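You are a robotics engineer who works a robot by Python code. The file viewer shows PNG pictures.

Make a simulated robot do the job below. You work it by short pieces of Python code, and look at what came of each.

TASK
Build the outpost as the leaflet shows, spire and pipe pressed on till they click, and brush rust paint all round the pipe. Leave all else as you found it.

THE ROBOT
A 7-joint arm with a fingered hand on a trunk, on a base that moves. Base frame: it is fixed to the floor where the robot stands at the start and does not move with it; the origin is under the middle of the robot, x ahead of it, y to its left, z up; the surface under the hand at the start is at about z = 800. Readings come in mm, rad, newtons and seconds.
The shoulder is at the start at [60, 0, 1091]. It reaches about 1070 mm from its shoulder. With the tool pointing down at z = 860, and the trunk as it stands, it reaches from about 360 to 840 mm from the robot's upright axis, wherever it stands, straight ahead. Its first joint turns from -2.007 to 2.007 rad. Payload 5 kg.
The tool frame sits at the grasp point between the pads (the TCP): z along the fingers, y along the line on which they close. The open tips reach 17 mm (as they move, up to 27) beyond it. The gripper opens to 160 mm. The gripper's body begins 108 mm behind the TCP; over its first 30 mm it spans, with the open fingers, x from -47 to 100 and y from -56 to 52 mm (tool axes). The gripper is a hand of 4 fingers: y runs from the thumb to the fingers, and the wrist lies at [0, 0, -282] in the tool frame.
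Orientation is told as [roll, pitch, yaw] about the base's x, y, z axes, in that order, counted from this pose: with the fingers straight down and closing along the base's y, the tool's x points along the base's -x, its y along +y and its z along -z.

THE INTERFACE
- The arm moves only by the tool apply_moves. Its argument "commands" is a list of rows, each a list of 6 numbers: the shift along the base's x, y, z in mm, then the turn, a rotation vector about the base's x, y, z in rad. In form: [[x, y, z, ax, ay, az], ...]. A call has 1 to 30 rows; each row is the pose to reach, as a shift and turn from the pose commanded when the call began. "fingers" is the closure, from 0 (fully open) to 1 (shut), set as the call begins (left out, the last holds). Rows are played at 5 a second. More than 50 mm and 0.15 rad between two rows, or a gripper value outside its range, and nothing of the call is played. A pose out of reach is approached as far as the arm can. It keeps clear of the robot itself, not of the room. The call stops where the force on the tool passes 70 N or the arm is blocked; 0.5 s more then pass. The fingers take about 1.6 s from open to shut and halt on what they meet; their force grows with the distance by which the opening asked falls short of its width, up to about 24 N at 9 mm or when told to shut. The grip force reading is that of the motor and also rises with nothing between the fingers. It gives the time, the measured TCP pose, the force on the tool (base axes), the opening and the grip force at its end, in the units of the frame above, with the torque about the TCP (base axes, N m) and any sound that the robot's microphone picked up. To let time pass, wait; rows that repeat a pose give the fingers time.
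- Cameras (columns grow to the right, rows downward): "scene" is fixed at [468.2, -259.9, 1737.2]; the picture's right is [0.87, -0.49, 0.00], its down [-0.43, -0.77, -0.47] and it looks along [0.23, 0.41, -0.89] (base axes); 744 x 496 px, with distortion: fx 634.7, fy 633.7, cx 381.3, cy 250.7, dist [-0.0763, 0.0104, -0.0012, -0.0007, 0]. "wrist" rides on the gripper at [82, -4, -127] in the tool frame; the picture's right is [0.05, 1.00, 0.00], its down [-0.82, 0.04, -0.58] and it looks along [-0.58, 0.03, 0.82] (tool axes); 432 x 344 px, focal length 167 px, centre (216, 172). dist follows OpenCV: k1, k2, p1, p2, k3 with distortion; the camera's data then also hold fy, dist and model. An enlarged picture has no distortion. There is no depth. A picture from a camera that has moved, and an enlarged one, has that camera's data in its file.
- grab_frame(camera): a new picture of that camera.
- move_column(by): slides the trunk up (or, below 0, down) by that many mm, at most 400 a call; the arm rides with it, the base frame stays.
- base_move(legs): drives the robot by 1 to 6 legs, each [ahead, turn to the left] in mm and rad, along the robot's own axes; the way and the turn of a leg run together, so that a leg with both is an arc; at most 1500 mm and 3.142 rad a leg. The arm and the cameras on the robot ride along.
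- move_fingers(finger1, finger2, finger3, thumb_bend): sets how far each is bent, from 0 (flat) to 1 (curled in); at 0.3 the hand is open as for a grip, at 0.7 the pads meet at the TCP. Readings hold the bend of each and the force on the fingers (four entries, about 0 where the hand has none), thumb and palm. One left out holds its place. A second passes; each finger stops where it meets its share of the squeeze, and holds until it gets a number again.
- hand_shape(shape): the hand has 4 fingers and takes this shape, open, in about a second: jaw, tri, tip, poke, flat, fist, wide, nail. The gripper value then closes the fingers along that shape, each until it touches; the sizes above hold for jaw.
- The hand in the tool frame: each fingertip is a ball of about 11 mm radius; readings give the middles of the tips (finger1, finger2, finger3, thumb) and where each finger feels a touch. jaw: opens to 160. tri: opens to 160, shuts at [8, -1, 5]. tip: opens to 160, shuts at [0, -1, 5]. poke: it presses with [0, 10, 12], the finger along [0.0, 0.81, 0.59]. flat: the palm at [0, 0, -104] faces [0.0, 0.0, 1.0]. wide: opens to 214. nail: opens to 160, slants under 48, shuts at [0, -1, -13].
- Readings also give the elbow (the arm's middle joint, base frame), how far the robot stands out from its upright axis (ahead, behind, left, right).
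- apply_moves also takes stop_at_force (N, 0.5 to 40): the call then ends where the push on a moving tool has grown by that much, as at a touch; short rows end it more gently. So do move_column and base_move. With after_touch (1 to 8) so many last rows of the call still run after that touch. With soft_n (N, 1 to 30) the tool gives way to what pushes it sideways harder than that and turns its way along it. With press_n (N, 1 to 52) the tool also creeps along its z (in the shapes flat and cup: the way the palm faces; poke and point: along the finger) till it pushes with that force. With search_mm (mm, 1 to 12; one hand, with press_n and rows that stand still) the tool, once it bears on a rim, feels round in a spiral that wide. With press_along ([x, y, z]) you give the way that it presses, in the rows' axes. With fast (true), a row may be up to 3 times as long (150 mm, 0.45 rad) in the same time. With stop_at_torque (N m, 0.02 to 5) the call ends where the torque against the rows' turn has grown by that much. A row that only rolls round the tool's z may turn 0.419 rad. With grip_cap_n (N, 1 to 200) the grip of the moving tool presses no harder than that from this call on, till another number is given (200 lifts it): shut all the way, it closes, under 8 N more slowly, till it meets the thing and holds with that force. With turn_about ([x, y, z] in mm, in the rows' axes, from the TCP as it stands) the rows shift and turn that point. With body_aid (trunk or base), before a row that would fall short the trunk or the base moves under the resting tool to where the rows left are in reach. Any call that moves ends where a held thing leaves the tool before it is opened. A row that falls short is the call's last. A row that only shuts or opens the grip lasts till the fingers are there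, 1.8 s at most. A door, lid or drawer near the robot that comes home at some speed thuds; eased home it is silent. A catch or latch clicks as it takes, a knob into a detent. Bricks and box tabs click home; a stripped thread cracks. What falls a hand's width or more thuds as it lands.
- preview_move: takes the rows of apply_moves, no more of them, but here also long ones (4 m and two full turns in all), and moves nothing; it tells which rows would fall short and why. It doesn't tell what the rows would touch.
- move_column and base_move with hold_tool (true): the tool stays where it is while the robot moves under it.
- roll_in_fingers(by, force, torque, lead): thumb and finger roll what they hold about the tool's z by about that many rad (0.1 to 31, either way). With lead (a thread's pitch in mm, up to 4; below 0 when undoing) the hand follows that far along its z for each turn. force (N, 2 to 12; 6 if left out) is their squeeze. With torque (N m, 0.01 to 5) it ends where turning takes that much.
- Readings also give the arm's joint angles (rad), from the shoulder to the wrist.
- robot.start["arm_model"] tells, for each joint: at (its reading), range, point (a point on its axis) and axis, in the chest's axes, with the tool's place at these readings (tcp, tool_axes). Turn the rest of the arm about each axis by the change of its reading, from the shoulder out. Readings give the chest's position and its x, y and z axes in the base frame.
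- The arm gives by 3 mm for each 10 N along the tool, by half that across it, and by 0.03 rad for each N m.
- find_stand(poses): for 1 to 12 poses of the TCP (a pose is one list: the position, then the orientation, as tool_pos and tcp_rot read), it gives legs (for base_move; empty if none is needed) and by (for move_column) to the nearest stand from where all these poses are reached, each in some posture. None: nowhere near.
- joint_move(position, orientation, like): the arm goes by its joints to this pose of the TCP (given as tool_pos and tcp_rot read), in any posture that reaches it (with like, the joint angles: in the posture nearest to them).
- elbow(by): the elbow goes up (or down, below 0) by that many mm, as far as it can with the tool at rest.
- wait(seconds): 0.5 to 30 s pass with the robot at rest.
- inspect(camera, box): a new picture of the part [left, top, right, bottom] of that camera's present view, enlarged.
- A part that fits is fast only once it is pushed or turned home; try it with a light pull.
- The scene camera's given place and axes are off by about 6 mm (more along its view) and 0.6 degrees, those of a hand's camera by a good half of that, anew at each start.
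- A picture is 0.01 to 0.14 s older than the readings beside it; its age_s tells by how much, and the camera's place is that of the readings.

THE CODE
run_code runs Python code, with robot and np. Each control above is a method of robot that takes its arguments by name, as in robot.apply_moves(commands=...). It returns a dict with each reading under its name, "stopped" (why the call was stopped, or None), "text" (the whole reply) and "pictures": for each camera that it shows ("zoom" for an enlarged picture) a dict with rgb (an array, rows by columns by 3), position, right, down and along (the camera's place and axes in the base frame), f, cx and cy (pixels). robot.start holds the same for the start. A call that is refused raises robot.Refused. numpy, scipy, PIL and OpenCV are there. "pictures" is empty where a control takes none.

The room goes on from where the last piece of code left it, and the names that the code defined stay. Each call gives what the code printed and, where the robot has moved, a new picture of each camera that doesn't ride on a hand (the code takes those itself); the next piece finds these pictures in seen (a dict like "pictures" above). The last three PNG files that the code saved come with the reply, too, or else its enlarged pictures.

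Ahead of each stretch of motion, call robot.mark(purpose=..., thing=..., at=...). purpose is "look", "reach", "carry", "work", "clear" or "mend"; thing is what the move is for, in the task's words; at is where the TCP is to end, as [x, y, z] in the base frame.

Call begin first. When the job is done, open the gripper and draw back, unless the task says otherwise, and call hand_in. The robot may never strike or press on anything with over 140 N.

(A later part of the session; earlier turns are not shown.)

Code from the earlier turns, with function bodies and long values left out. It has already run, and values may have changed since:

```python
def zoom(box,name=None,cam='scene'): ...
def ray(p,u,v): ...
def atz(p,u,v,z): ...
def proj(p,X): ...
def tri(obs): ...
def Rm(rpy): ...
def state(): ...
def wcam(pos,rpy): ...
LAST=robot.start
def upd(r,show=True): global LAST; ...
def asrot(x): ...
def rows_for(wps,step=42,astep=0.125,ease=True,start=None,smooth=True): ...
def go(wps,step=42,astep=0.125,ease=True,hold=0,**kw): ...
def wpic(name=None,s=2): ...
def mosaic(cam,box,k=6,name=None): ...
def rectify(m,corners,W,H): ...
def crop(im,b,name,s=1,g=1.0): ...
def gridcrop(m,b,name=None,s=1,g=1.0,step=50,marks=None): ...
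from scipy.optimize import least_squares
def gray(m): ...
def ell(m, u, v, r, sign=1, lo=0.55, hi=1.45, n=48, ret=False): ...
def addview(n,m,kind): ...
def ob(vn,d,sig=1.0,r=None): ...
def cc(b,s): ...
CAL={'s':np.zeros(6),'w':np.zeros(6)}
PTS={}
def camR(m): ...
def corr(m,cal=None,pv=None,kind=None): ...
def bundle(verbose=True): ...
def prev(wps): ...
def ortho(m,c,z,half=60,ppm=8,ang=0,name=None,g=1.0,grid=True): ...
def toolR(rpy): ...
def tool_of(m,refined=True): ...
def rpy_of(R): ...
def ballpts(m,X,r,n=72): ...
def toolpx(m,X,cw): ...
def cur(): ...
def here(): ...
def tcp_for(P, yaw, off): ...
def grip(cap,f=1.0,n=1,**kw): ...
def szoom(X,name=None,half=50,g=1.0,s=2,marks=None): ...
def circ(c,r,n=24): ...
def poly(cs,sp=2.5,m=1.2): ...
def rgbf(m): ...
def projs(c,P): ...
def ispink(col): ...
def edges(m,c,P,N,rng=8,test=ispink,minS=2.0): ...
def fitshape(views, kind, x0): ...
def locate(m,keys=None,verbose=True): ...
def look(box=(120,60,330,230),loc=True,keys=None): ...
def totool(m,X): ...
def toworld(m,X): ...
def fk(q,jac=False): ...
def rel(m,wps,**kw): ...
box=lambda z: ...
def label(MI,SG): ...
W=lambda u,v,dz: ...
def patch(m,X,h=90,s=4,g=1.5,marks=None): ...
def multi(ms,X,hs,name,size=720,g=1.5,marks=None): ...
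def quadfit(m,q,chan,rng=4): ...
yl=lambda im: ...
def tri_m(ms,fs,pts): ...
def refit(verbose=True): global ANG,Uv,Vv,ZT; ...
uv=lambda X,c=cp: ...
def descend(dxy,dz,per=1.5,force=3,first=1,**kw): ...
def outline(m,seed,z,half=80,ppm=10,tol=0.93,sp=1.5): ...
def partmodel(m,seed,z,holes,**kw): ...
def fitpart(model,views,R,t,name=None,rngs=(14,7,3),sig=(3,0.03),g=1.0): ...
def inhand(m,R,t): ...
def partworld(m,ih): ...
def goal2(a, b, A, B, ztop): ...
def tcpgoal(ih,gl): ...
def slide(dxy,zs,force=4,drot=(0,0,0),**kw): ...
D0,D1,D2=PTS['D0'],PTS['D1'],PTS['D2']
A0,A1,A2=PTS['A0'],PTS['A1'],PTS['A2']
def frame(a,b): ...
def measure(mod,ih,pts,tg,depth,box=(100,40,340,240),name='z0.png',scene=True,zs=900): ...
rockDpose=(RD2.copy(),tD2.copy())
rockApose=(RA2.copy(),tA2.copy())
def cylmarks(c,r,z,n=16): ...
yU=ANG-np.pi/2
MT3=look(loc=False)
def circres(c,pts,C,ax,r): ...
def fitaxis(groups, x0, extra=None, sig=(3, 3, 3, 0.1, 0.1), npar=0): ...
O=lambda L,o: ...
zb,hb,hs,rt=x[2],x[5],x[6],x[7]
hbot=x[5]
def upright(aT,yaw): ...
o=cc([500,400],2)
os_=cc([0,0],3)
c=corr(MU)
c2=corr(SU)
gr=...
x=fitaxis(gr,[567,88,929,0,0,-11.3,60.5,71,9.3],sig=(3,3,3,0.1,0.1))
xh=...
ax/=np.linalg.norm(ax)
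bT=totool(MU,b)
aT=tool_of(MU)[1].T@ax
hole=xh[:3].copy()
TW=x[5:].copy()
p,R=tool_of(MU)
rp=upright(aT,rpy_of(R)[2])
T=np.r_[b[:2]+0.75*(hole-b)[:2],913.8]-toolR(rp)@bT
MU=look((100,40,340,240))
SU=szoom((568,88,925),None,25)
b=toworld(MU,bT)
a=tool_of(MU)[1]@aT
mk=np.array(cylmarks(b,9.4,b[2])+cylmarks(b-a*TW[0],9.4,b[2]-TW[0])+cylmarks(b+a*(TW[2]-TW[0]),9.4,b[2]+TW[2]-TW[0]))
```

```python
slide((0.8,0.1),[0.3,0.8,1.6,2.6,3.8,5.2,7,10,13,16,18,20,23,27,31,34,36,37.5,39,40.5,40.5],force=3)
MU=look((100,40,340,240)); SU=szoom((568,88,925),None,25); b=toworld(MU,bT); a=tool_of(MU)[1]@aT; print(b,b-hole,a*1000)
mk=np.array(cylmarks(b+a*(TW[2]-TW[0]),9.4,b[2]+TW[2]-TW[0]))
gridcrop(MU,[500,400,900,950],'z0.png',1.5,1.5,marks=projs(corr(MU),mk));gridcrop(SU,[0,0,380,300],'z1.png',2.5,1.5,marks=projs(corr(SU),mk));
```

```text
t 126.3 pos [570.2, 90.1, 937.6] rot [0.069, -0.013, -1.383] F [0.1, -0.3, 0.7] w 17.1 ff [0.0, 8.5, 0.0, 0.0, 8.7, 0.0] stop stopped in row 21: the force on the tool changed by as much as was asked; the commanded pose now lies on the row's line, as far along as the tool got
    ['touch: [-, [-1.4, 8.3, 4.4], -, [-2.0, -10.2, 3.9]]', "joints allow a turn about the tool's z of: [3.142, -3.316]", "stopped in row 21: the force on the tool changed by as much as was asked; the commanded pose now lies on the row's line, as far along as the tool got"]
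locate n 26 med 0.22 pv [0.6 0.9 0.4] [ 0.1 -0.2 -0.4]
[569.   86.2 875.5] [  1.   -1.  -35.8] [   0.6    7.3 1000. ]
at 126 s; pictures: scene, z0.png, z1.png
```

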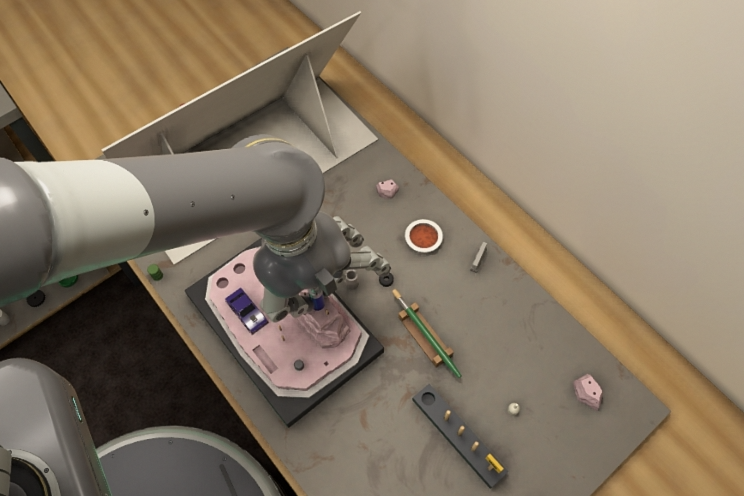

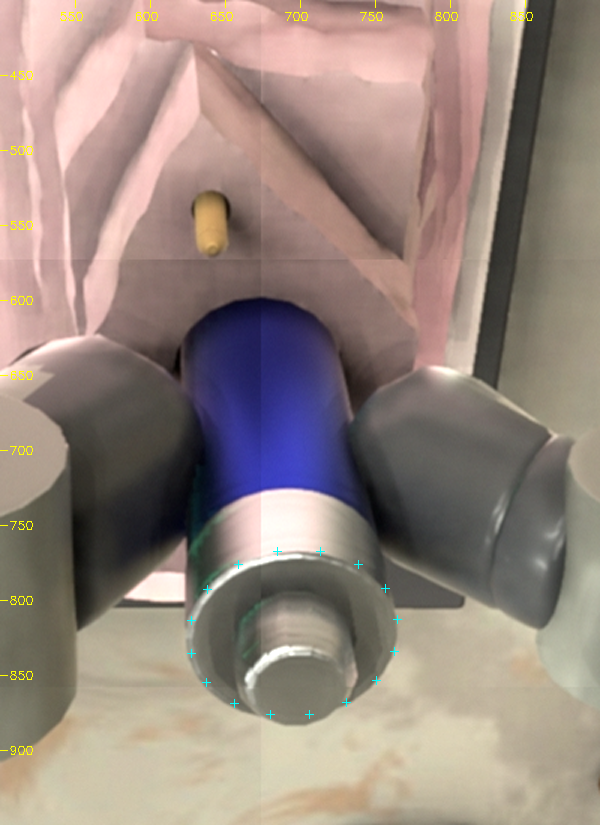

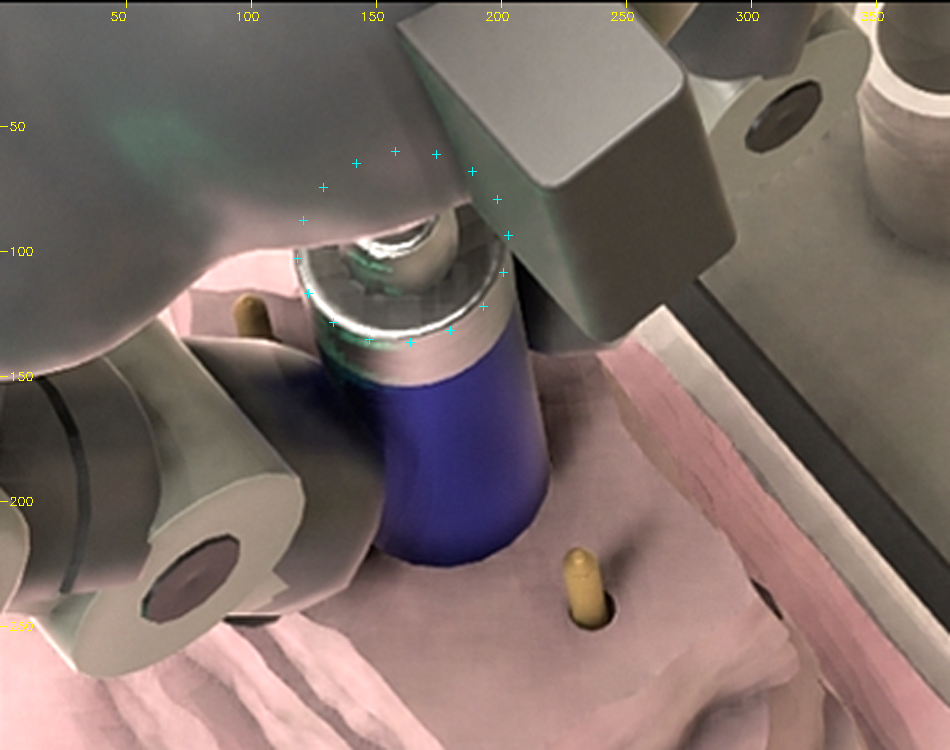

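```python
robot.mark(purpose='clear',thing='blue tower (step 7)',at=[570,90,997])
upd(robot.apply_moves(commands=[[0,0,0,0,0,0]],fingers=0.79))
sp=PTS['spt'].copy(); G=np.array([sp[0]+0.1,sp[1]+0.1,829.8]); rp=(0.045,0,-1.05); T=G-toolR(rp)@np.array([0,-2.3,4.7]); print(T)
p,r=cur()
robot.mark(purpose='reach',thing='spire (step 7)',at=[float(x) for x in T])
go([(p+[0,0,30],None),(p+[0,0,62],None),((610,30,1005),(0.05,0,-1.3)),((735,-140,930),rp),(T+[0,0,55],rp),(T+[0,0,30],rp)],step=36,hold=2)
MT=look(loc=False); print(tool_of(MT)[0],rpy_of(tool_of(MT)[1])*1000,LAST['fingertips'])
mk=np.array(cylmarks(G,8.2,813.5)+cylmarks(G,8.2,823)+[sp])
gridcrop(MT,[400,350,750,700],'z0.png',3,1.3,marks=projs(corr(MT),mk));
SV=szoom((568,88,945),None,25); gridcrop(SV,[0,0,380,300],'z1.png',3,1.3);
```

```text
t 127.8 pos [570.1, 90.1, 937.4] rot [0.071, -0.013, -1.383] F [-0.6, 0.7, -0.6] w 33.5 ff [0.0, 0.0, 0.1, 0.1, 0.0, 0.0] stop None
    ['mean force: [0.06, -0.26, 0.54]', "joints allow a turn about the tool's z of: [3.142, -3.316]"]
[ 753.4 -160.2  834.6]
t 131.1 pos [754.5, -158.1, 865.2] rot [0.046, 0.0, -1.052] F [0.6, 0.1, 0.3] w 32.3 ff [0.0, 0.1, 0.1, 0.0, 0.1, 0.1] stop None
    ['mean force: [-0.1, -0.02, -0.26]', "joints allow a turn about the tool's z of: [5.585, -2.269]"]
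[ 753.2 -159.4  864.2] [   46.5     0.2 -1051.8] [[30.4, 124.9, -14.8], [-0.5, 26.8, 6.1], [-29.2, 124.4, -13.6], [0.6, -30.1, 5.4]]
at 131 s; pictures: scene, z0.png, z1.png
```

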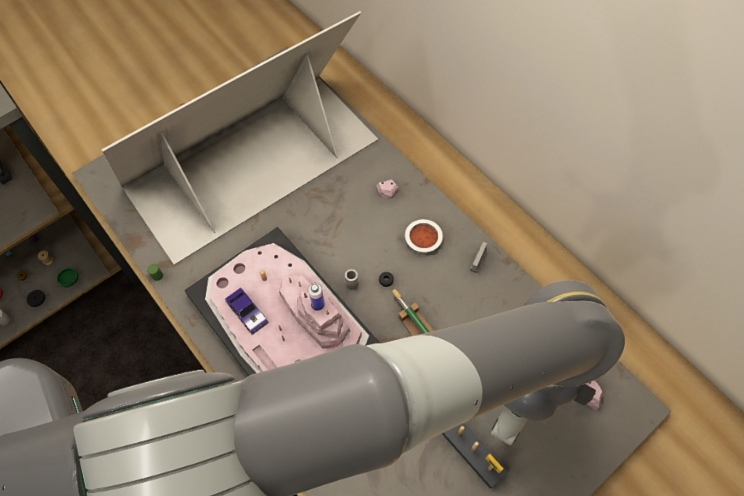

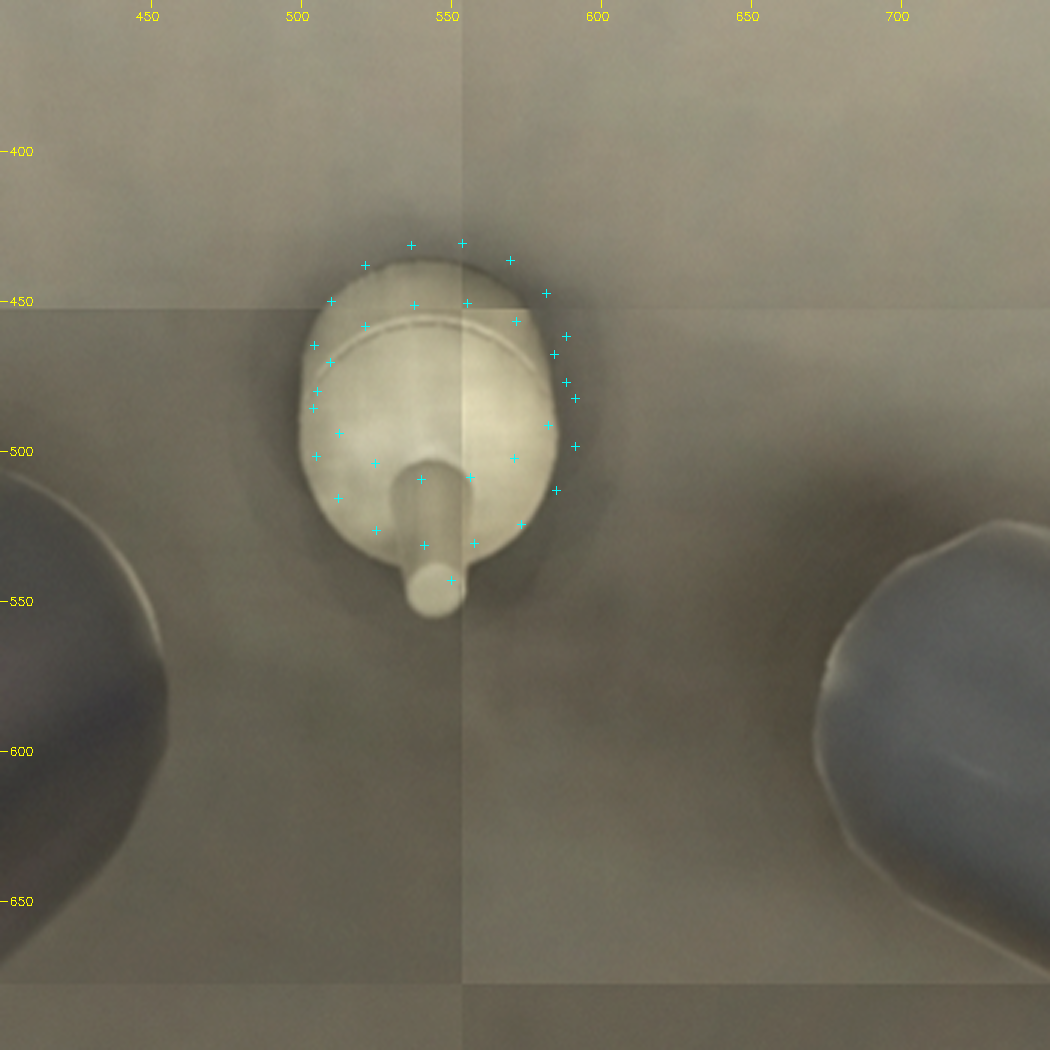

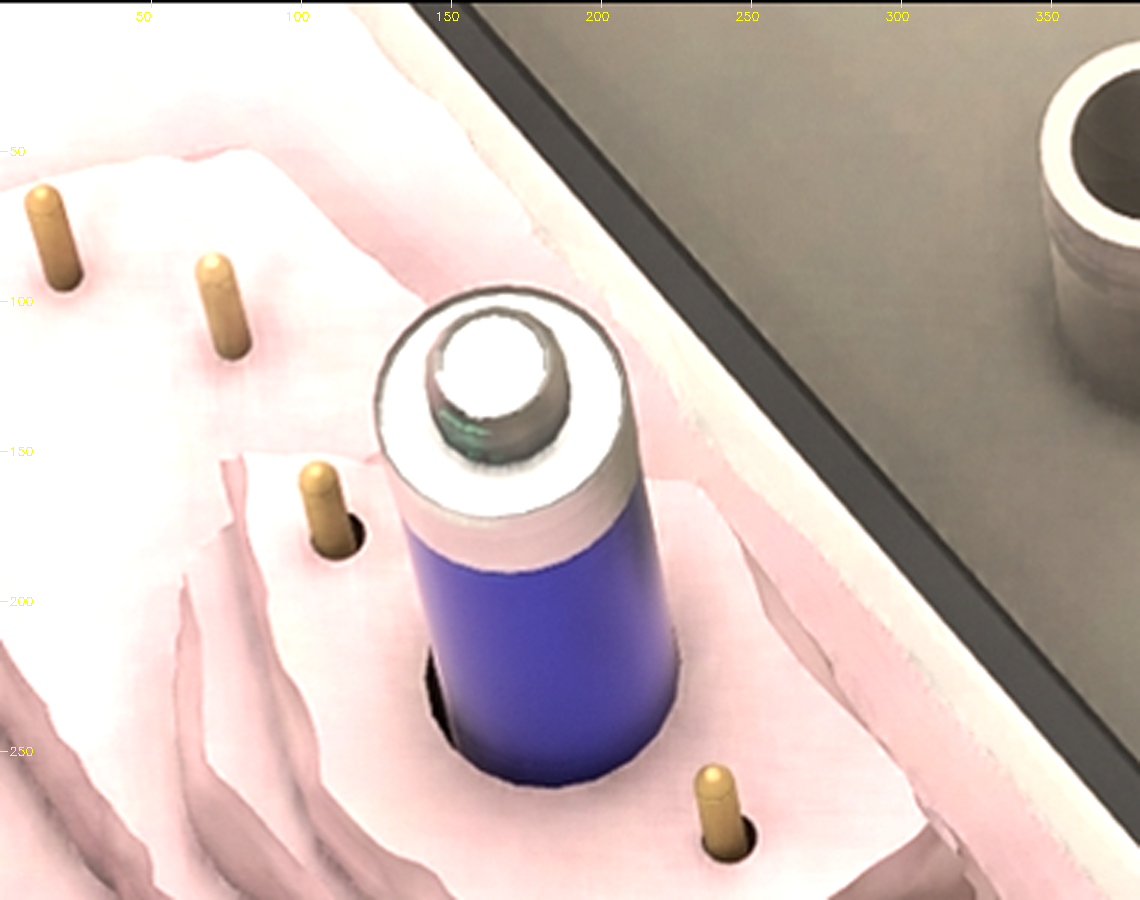

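```python
o=cc([400,350],3); s1=atz(corr(MT),*o(435,590),842.9); print(s1)
G=np.array([s1[0],s1[1],829.7]); T=G-toolR(rp)@np.array([0,-2.0,4.7])
rel(MT,[(T,rp)],step=8,hold=2)
MT2=look(loc=False); print(tool_of(MT2)[0],rpy_of(tool_of(MT2)[1])*1000)
mk=np.array(cylmarks(G,8.0,813.5)+cylmarks(G,8.0,823)+[s1])
gridcrop(MT2,[400,400,750,750],'z0.png',3,1.3,marks=list(projs(corr(MT2),mk))+[toolpx(MT2,X,CAL['w']) for X in([0,-18,4],[0,14,5.5])]);
```

```text
[ 751.1 -162.3  842.9]
t 132.6 pos [756.9, -159.9, 835.4] rot [0.046, -0.002, -1.051] F [0.5, 0.0, -0.1] w 32.3 ff [0.0, 0.0, 0.0, 0.1, 0.0, 0.0] stop None
    ['mean force: [0.02, 0.55, -0.27]', "joints allow a turn about the tool's z of: [5.411, -2.269]"]
   cmd [ -0.5  -2.1 -29.7] [-0.9  1.2  1.8] dq mrad [ -7.  45. -16.   0.   0. -55.  23.]
[ 755.3 -161.9  836.3] [   47.4     0.3 -1049.9]
at 133 s; pictures: scene, z0.png
```

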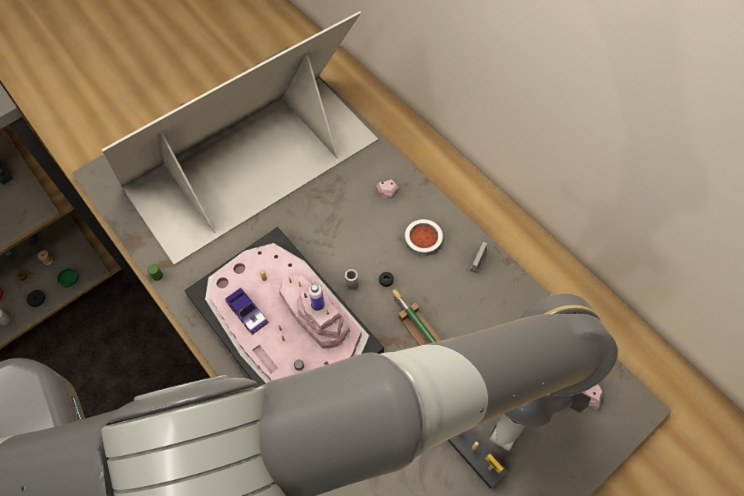

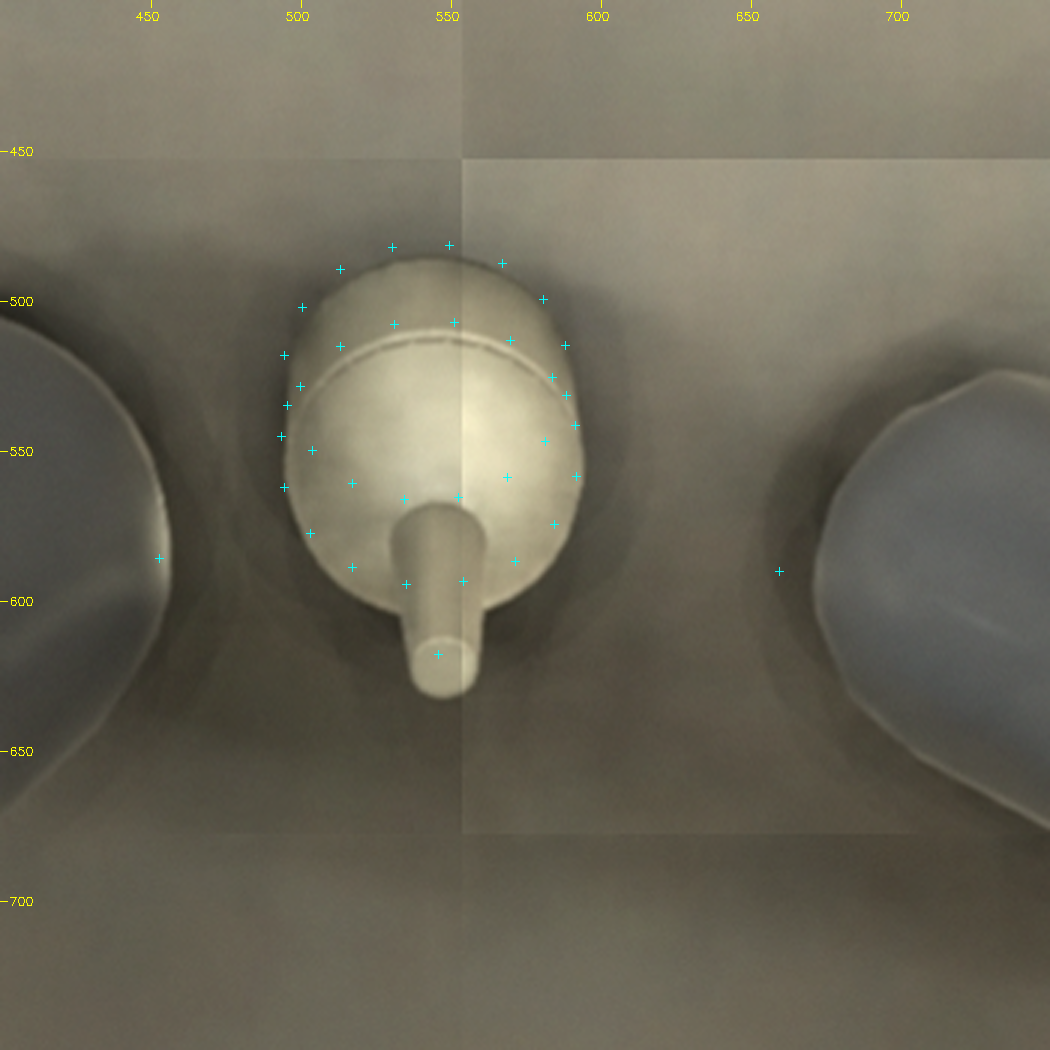

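```python
upd(robot.apply_moves(commands=[[-2.3,0,-1.2,0,0,0]]*2)); here()
grip(10,n=2)
MT2=look(loc=False); print(tool_of(MT2)[0],rpy_of(tool_of(MT2)[1])*1000)
gridcrop(MT2,[400,400,750,750],'z0.png',3,1.3,marks=list(projs(corr(MT2),mk)));
```

```text
t 133.1 pos [753.3, -160.7, 834.4] rot [0.046, -0.002, -1.052] F [0.3, 0.1, -0.9] w 32.3 ff [0.0, 0.1, 0.0, 0.0, 0.0, 0.0] stop None
    ["joints allow a turn about the tool's z of: [5.411, -2.269]"]
here [ 752.4 -160.8  835.8] [0.0462, 0.0005, -1.0498]
t 135.0 pos [753.4, -160.8, 834.8] rot [0.047, 0.0, -1.047] F [0.7, -0.7, -0.1] w 8.7 ff [0.1, 4.0, 0.0, 0.0, 4.1, 0.0] stop None
    ['mean force: [-0.04, -0.02, 0.28]', 'touch: [-, [-0.5, 9.0, 9.7], -, [0.4, -6.9, 9.3]]', "joints allow a turn about the tool's z of: [5.411, -2.269]"]
   grip 5.4 [[29.9, 109.4, -4.7], [0.4, 14.5, 6.2], [-30.2, 109.9, -2.9], [0.2, -17.5, 4.1]] [0.15, 0.68, 0.14, 0.68]
[ 752.5 -160.7  836.1] [   46.3     0.3 -1049.4]
at 135 s; pictures: scene, z0.png
```

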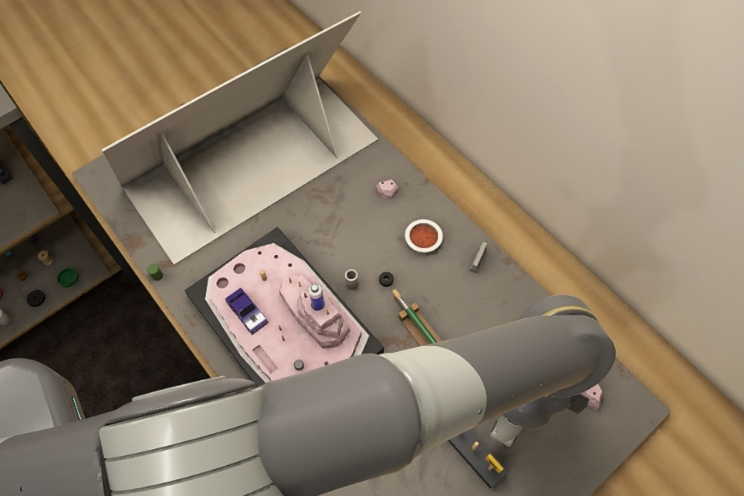

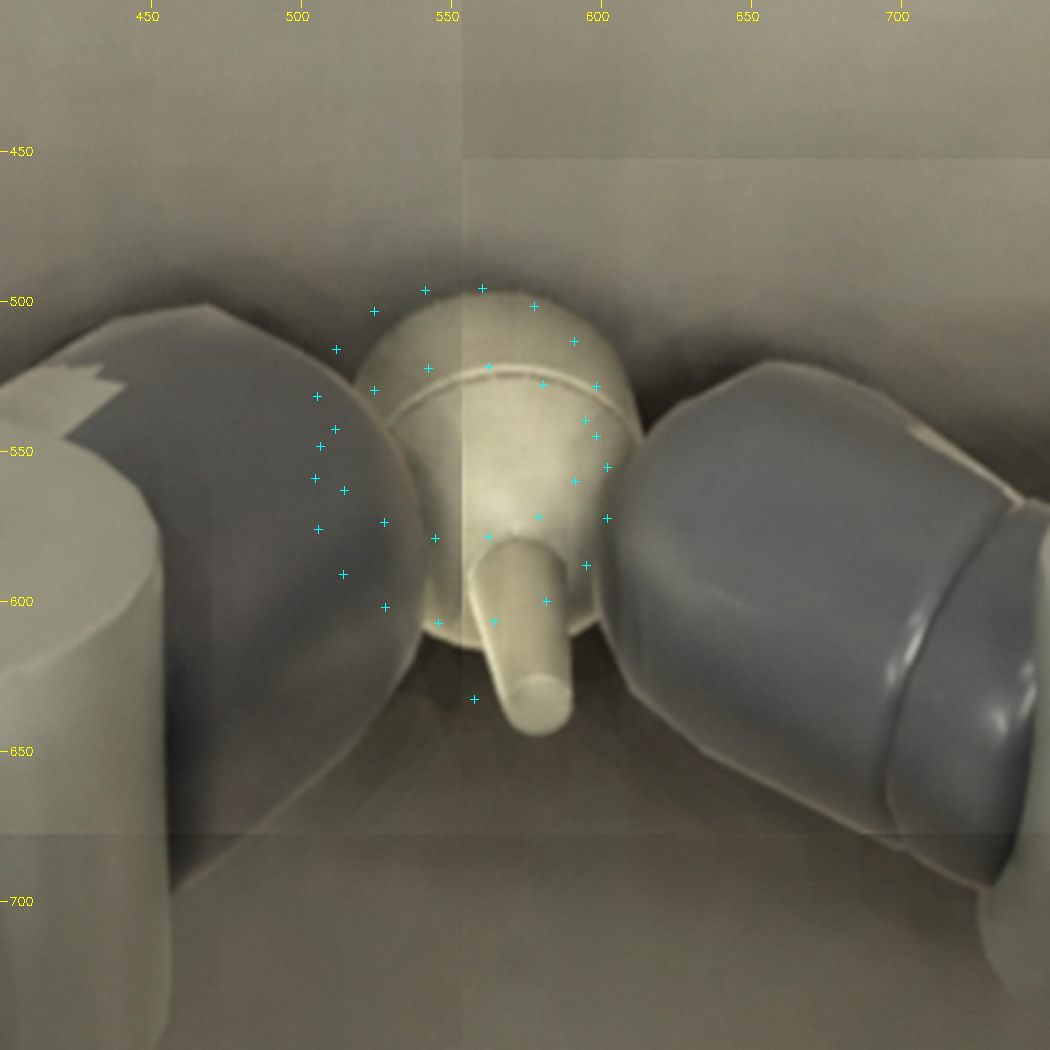

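```python
robot.mark(purpose='carry',thing='spire (step 7)',at=[570,88,990])
upd(robot.apply_moves(commands=[[0,0,z,0,0,0] for z in(2,6,12,20,28)]))
MT3=look(loc=False); print(tool_of(MT3)[0],rpy_of(tool_of(MT3)[1])*1000,LAST['grip_force'])
gridcrop(MT3,[400,400,750,750],'z0.png',3,1.3);
```

```text
t 136.5 pos [753.9, -160.2, 861.6] rot [0.046, 0.001, -1.052] F [-0.3, 0.4, 0.1] w 8.0 ff [0.0, 3.9, 0.0, 0.1, 3.8, 0.1] stop None
    ['touch: [-, [0.0, 6.2, 9.2], -, [0.5, -6.7, 8.6]]', "joints allow a turn about the tool's z of: [5.585, -2.269]"]
[ 753.4 -161.5  862.2] [   47.7     0.  -1052.4] 4.9
at 137 s; pictures: scene, z0.png
```

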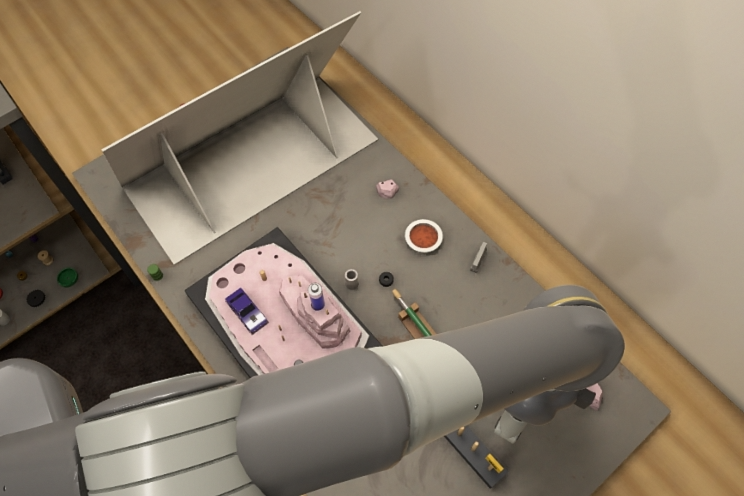

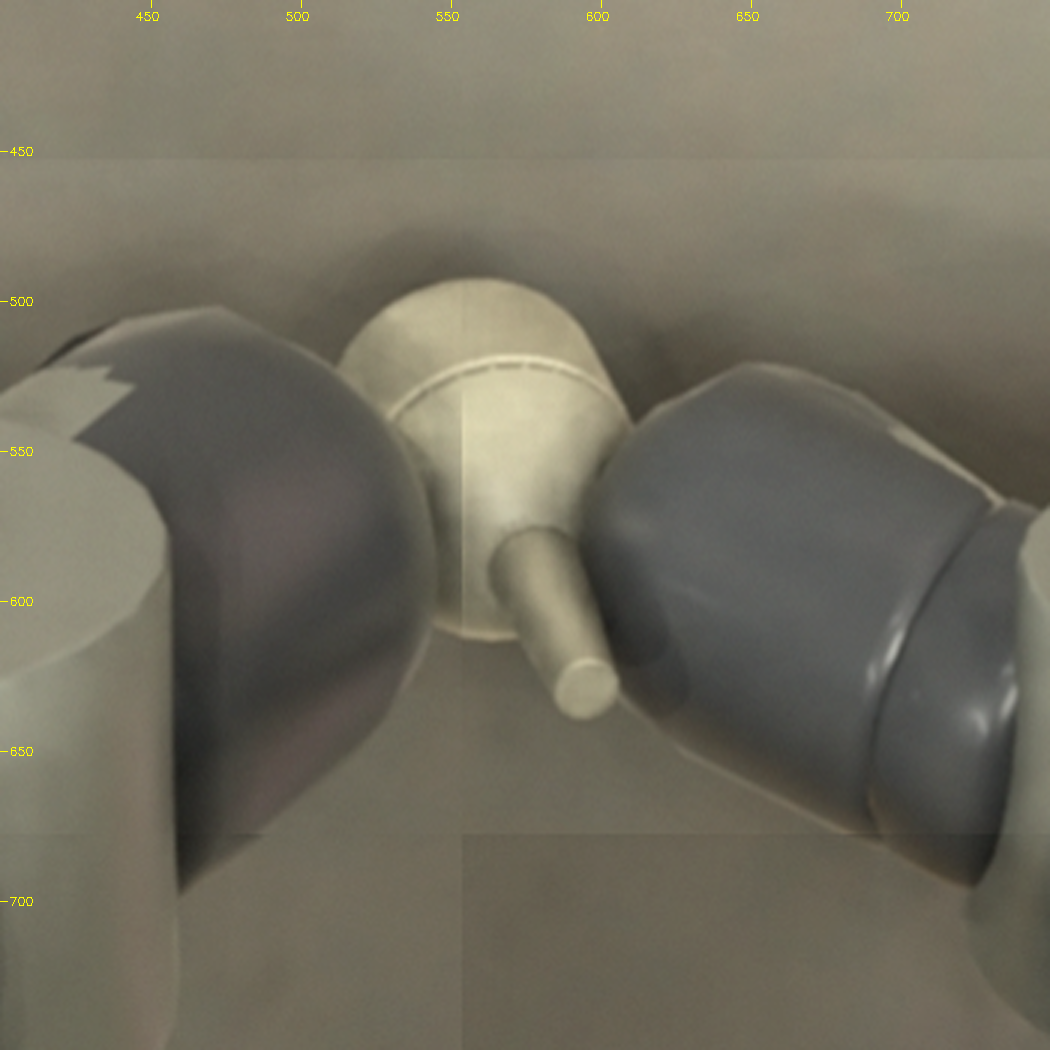

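```python
upd(robot.wait(seconds=1.5))
MT4=look((160,110,270,200),loc=False); print(LAST['grip_force'],LAST['fingertips'])
gridcrop(MT4,[160,100,510,450],'z0.png',3,1.3);
```

```text
t 138.0 pos [754.1, -159.8, 861.9] rot [0.046, -0.001, -1.05] F [-1.0, 0.3, -0.3] w 8.0 ff [0.0, 3.7, 0.0, 0.0, 3.7, 0.0] stop None
    ['mean force: [-0.11, -0.19, -0.18]', 'touch: [-, [0.3, 6.2, 10.0], -, [0.3, -6.7, 9.0]]']
4.5 [[29.9, 109.4, -4.7], [-0.3, 14.3, 6.2], [-30.1, 109.9, -3.7], [-0.6, -15.8, 3.4]]
at 138 s; pictures: scene, z0.png
```

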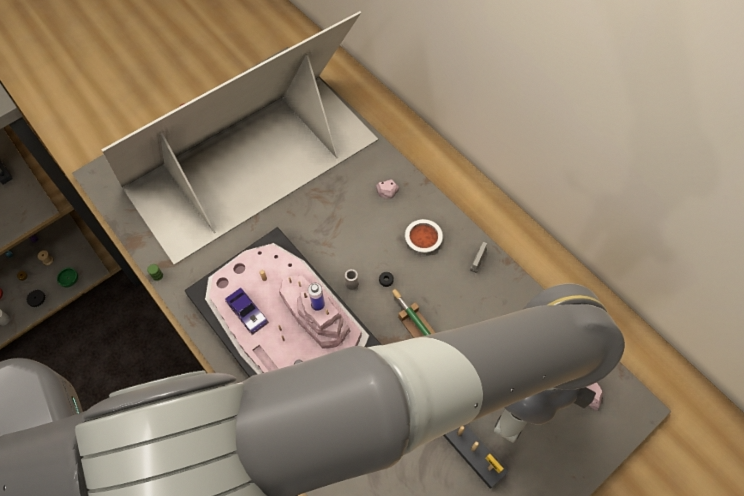

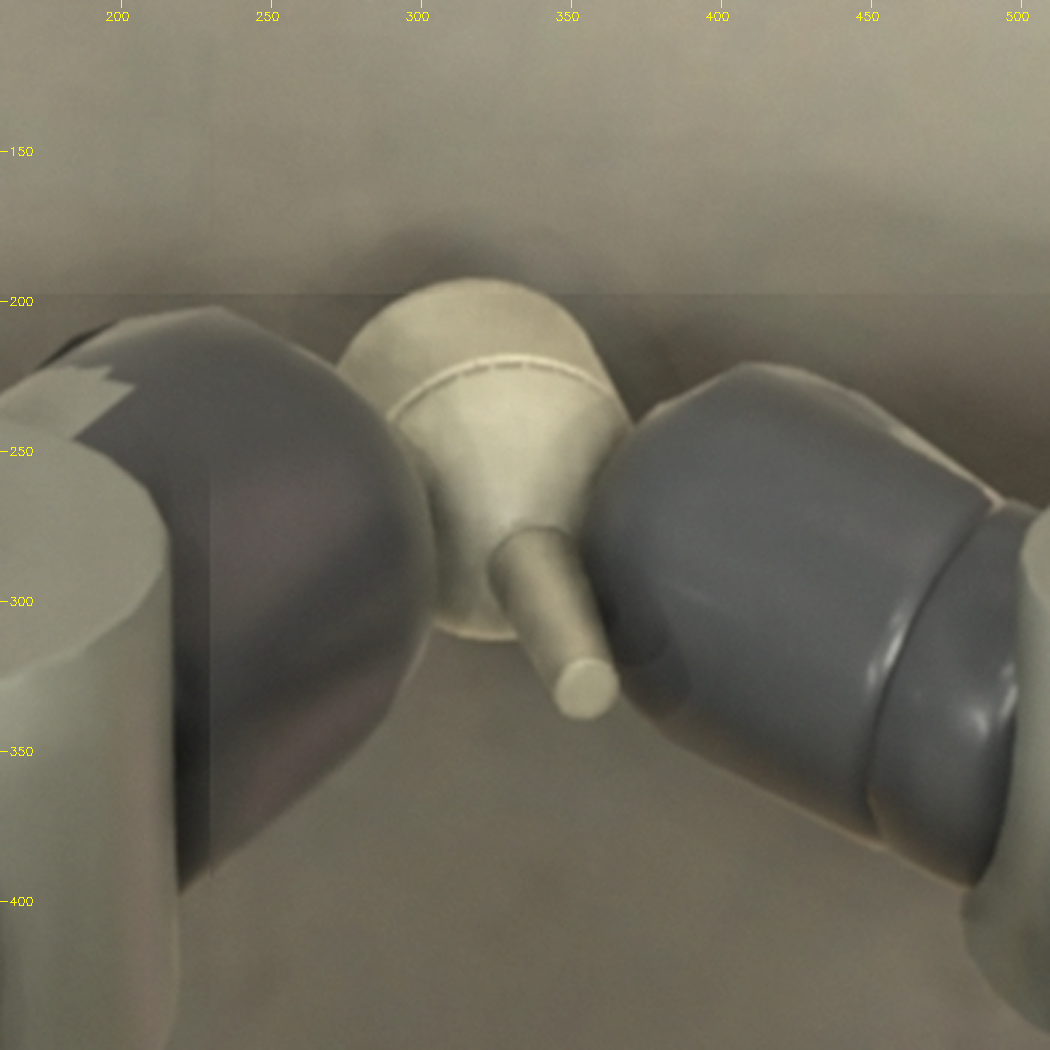

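```python
def fitaxis2(groups,points,x0,sig):
    def ex(x):
        ax=np.array([x[3],x[4],1.]); ax/=np.linalg.norm(ax)
        return np.concatenate([(proj(c,x[:3]+ax*(h(x[5:]) if callable(h) else h))-np.array(q))/0.8 for c,q,h in points])
    return fitaxis(groups,x0,ex,sig)
o=cc([400,350],3); c=corr(MT)
x=fitaxis2([(c,O([(430,260),(362,283),(498,283),(322,320)],o),0,lambda p:p[0]),(c,O([(432,316),(350,348),(512,345),(300,440),(557,440)],o),lambda p:p[1],lambda p:p[0])],[(c,o(435,590),29.4)],[*s1[:2],813.5,0,0,7.9,9.6],(1,1,0.2,0.002,0.002))
rs_,hr_=x[5:7]
o=cc([400,400],3); c=corr(MT3); p,R=tool_of(MT3)
x=fitaxis2([(c,O([(480,278),(420,291),(365,332),(545,298),(582,340)],o),0,rs_),(c,O([(515,355),(450,368),(395,408),(580,372),(615,402),(490,640)],o),hr_,rs_)],[(c,o(586,688),29.4)],[752.5,-162,838.5,0.15,0.1],(3,3,1.0,0.3,0.3))
ax=np.array([x[3],x[4],1.]); ax/=np.linalg.norm(ax); bT=totool(MT3,x[:3]); aT=R.T@ax; print(bT,aT*1000,bT+aT*hr_)
os_=cc([0,0],3); nub=atz(corr(SV),*os_(493,363),967.5); sh=atz(corr(SV),*os_(503,403),960.3); print(nub,sh)
rp=upright(aT,-1.3); T=np.r_[sh[:2],975]-toolR(rp)@bT; print(rp,T)
```

```text
axis [ 751.4 -162.4  813.5] tilt [-0.9  0.3] par [7.82, 8.95] sd [0.11, 0.17, 0.2] [2.2 2. ] [0.11, 0.37] rms 0.97
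axis [ 752.  -162.4  840.1] tilt [148.5  90. ] par [] sd [0.49, 0.67, 2.01] [13.6 13.4] [] rms 3.74
[-0.1 -2.6 22. ] [   4.5  217.8 -976. ] [-0.  -0.7 13.3]
[569.   86.8 967.5] [569.1  86.8 960.3]
(np.float64(0.21955919367489776), np.float64(0.004523462791731518), -1.3) [567.   86.2 997. ]
at 138 s; pictures: none, as the robot has not moved
```

```python
go([((745,-150,905),(0.06,0,-1.07)),((680,-60,990),(0.15,0,-1.18)),((T[0]+12,T[1]-16,1018),rp),(T+[0,0,10],None),(T,None)],step=24,astep=0.08,hold=2)
MU=look((100,40,340,240)); SU=szoom((568,88,970),None,25); b=toworld(MU,bT); a=tool_of(MU)[1]@aT; print(b,a*1000)
mk=np.array(cylmarks(b,rs_,b[2])+cylmarks(b+a*hr_,rs_,b[2]+hr_)+[b+a*29.4]+cylmarks(sh,9.4,960.3))
gridcrop(MU,[570,520,800,800],'z0.png',4,1.3,marks=projs(corr(MU),mk));gridcrop(SU,[60,0,300,260],'z1.png',4,1.3,marks=projs(corr(SU),mk));
```

```text
t 142.1 pos [565.5, 88.0, 995.9] rot [0.21, 0.004, -1.3] F [0.5, 0.0, 0.0] w 8.1 ff [0.0, 3.7, 0.1, 0.0, 3.6, 0.0] stop None
    ['mean force: [-0.17, -0.01, -0.08]', 'touch: [-, [-0.1, 5.4, 10.0], -, [-0.2, -6.4, 8.4]]', "joints allow a turn about the tool's z of: [3.316, -3.316]"]
locate n 49 med 0.06 pv [-0.1 -0.1  0.4] [-0.8  0.1 -2.7]
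[567.1  89.  975. ] [   7.1    3.  1000. ]
at 142 s; pictures: scene, z0.png, z1.png
```

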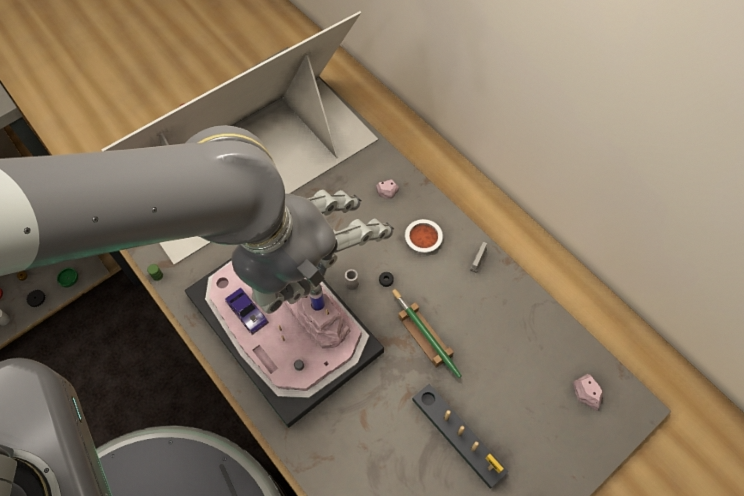

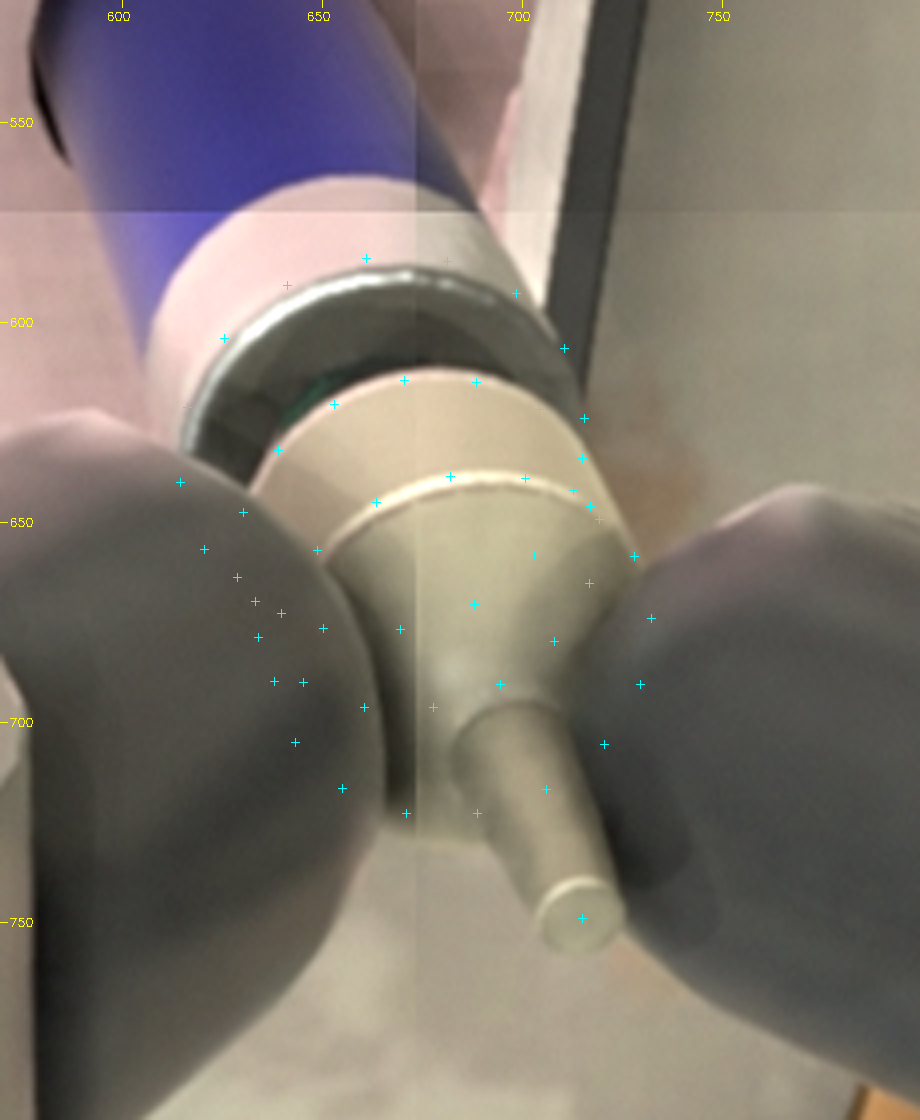

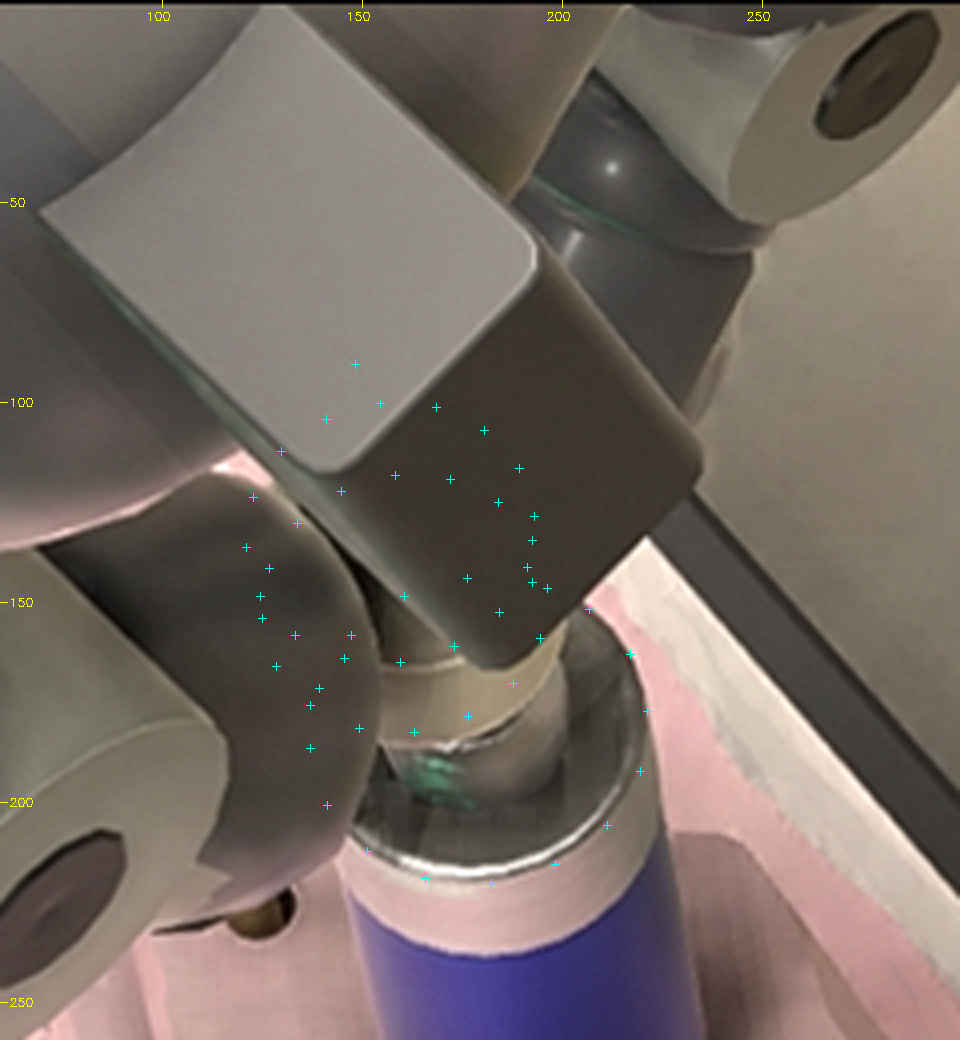

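```python
o=cc([570,520],4); os_=cc([60,0],4); c=corr(MU); c2=corr(SU)
x=fitaxis2([(c,O([(437,367),(350,388),(290,435),(255,485),(520,392),(565,430)],o),0,lambda p:p[0]),(c,O([(490,472),(410,486),(335,543),(570,487),(620,528)],o),lambda p:p[1],lambda p:p[0]),(c2,O([(420,745),(385,742),(480,733),(530,700),(558,660)],os_),0,lambda p:p[0]),(c2,O([(390,671),(440,667)],os_),lambda p:p[1],lambda p:p[0])],[(c,o(582,915),29.4)],[567,89,975,0,0,7.8,9],(3,3,3,0.3,0.3))
xt=fitaxis([(c,O([(405,266),(300,292),(215,365),(180,445),(500,290),(560,345)],o),0,9.4),(c,O([(365,175),(260,200),(180,275),(150,335),(450,190)],o),-10.2,9.4),(c2,O([(480,881),(400,868),(570,858),(630,790),(647,715),(610,630)],os_),0,9.4),(c2,O([(490,955),(400,937),(590,928),(655,855)],os_),-10.2,9.4)],[*sh,0,0],sig=(3,3,3,0.02,0.02))
print(x[:3]-xt[:3])
```

```text
axis [567.8  88.6 973.3] tilt [ 6.3 -4.6] par [7.9, 9.59] sd [0.12, 0.1, 0.47] [ 7.9 10.3] [0.17, 0.2] rms 0.94
axis [569.2  86.6 960.8] tilt [ 2.  -3.3] par [] sd [0.07, 0.05, 0.13] [10.6  9.4] [] rms 1.0
[-1.3  2.  12.4]
at 142 s; pictures: none, as the robot has not moved
```

```python
ax=np.array([x[3],x[4],1.]); ax/=np.linalg.norm(ax); bT=totool(MU,x[:3]); aT=tool_of(MU)[1].T@ax; sh=xt[:3].copy(); rs_,hr_=x[5:7]
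d=(sh-x[:3])*0.8
upd(robot.apply_moves(commands=[[float(d[0]),float(d[1]),z,0,0,0] for z in(-1.5,-3,-3,-3)]))
MU=look((100,40,340,240)); SU=szoom((568,88,970),None,25); b=toworld(MU,bT); a=tool_of(MU)[1]@aT; print(b,b-sh,a*1000)
mk=np.array(cylmarks(b,rs_,b[2])+cylmarks(sh,9.4,sh[2]))
gridcrop(MU,[570,520,800,800],'z0.png',4,1.3,marks=projs(corr(MU),mk));gridcrop(SU,[100,100,260,260],'z1.png',5,1.3,marks=projs(corr(SU),mk));
```

```text
t 143.0 pos [565.5, 86.2, 991.1] rot [0.21, 0.006, -1.3] F [-0.1, -0.5, -0.6] w 8.1 ff [0.1, 3.6, 0.1, 0.1, 3.6, 0.0] stop None
    ['mean force: [0.32, 0.26, -0.4]', 'touch: [-, [0.1, 5.6, 9.6], -, [0.1, -7.2, 8.6]]', "joints allow a turn about the tool's z of: [3.316, -3.316]"]
locate n 58 med 0.03 pv [-0.8  0.1  0.9] [-0.2  0.6 -1.5]
[568.4  85.4 970.3] [-0.7 -1.3  9.4] [   7.2   -5.7 1000. ]
at 143 s; pictures: scene, z0.png, z1.png
```

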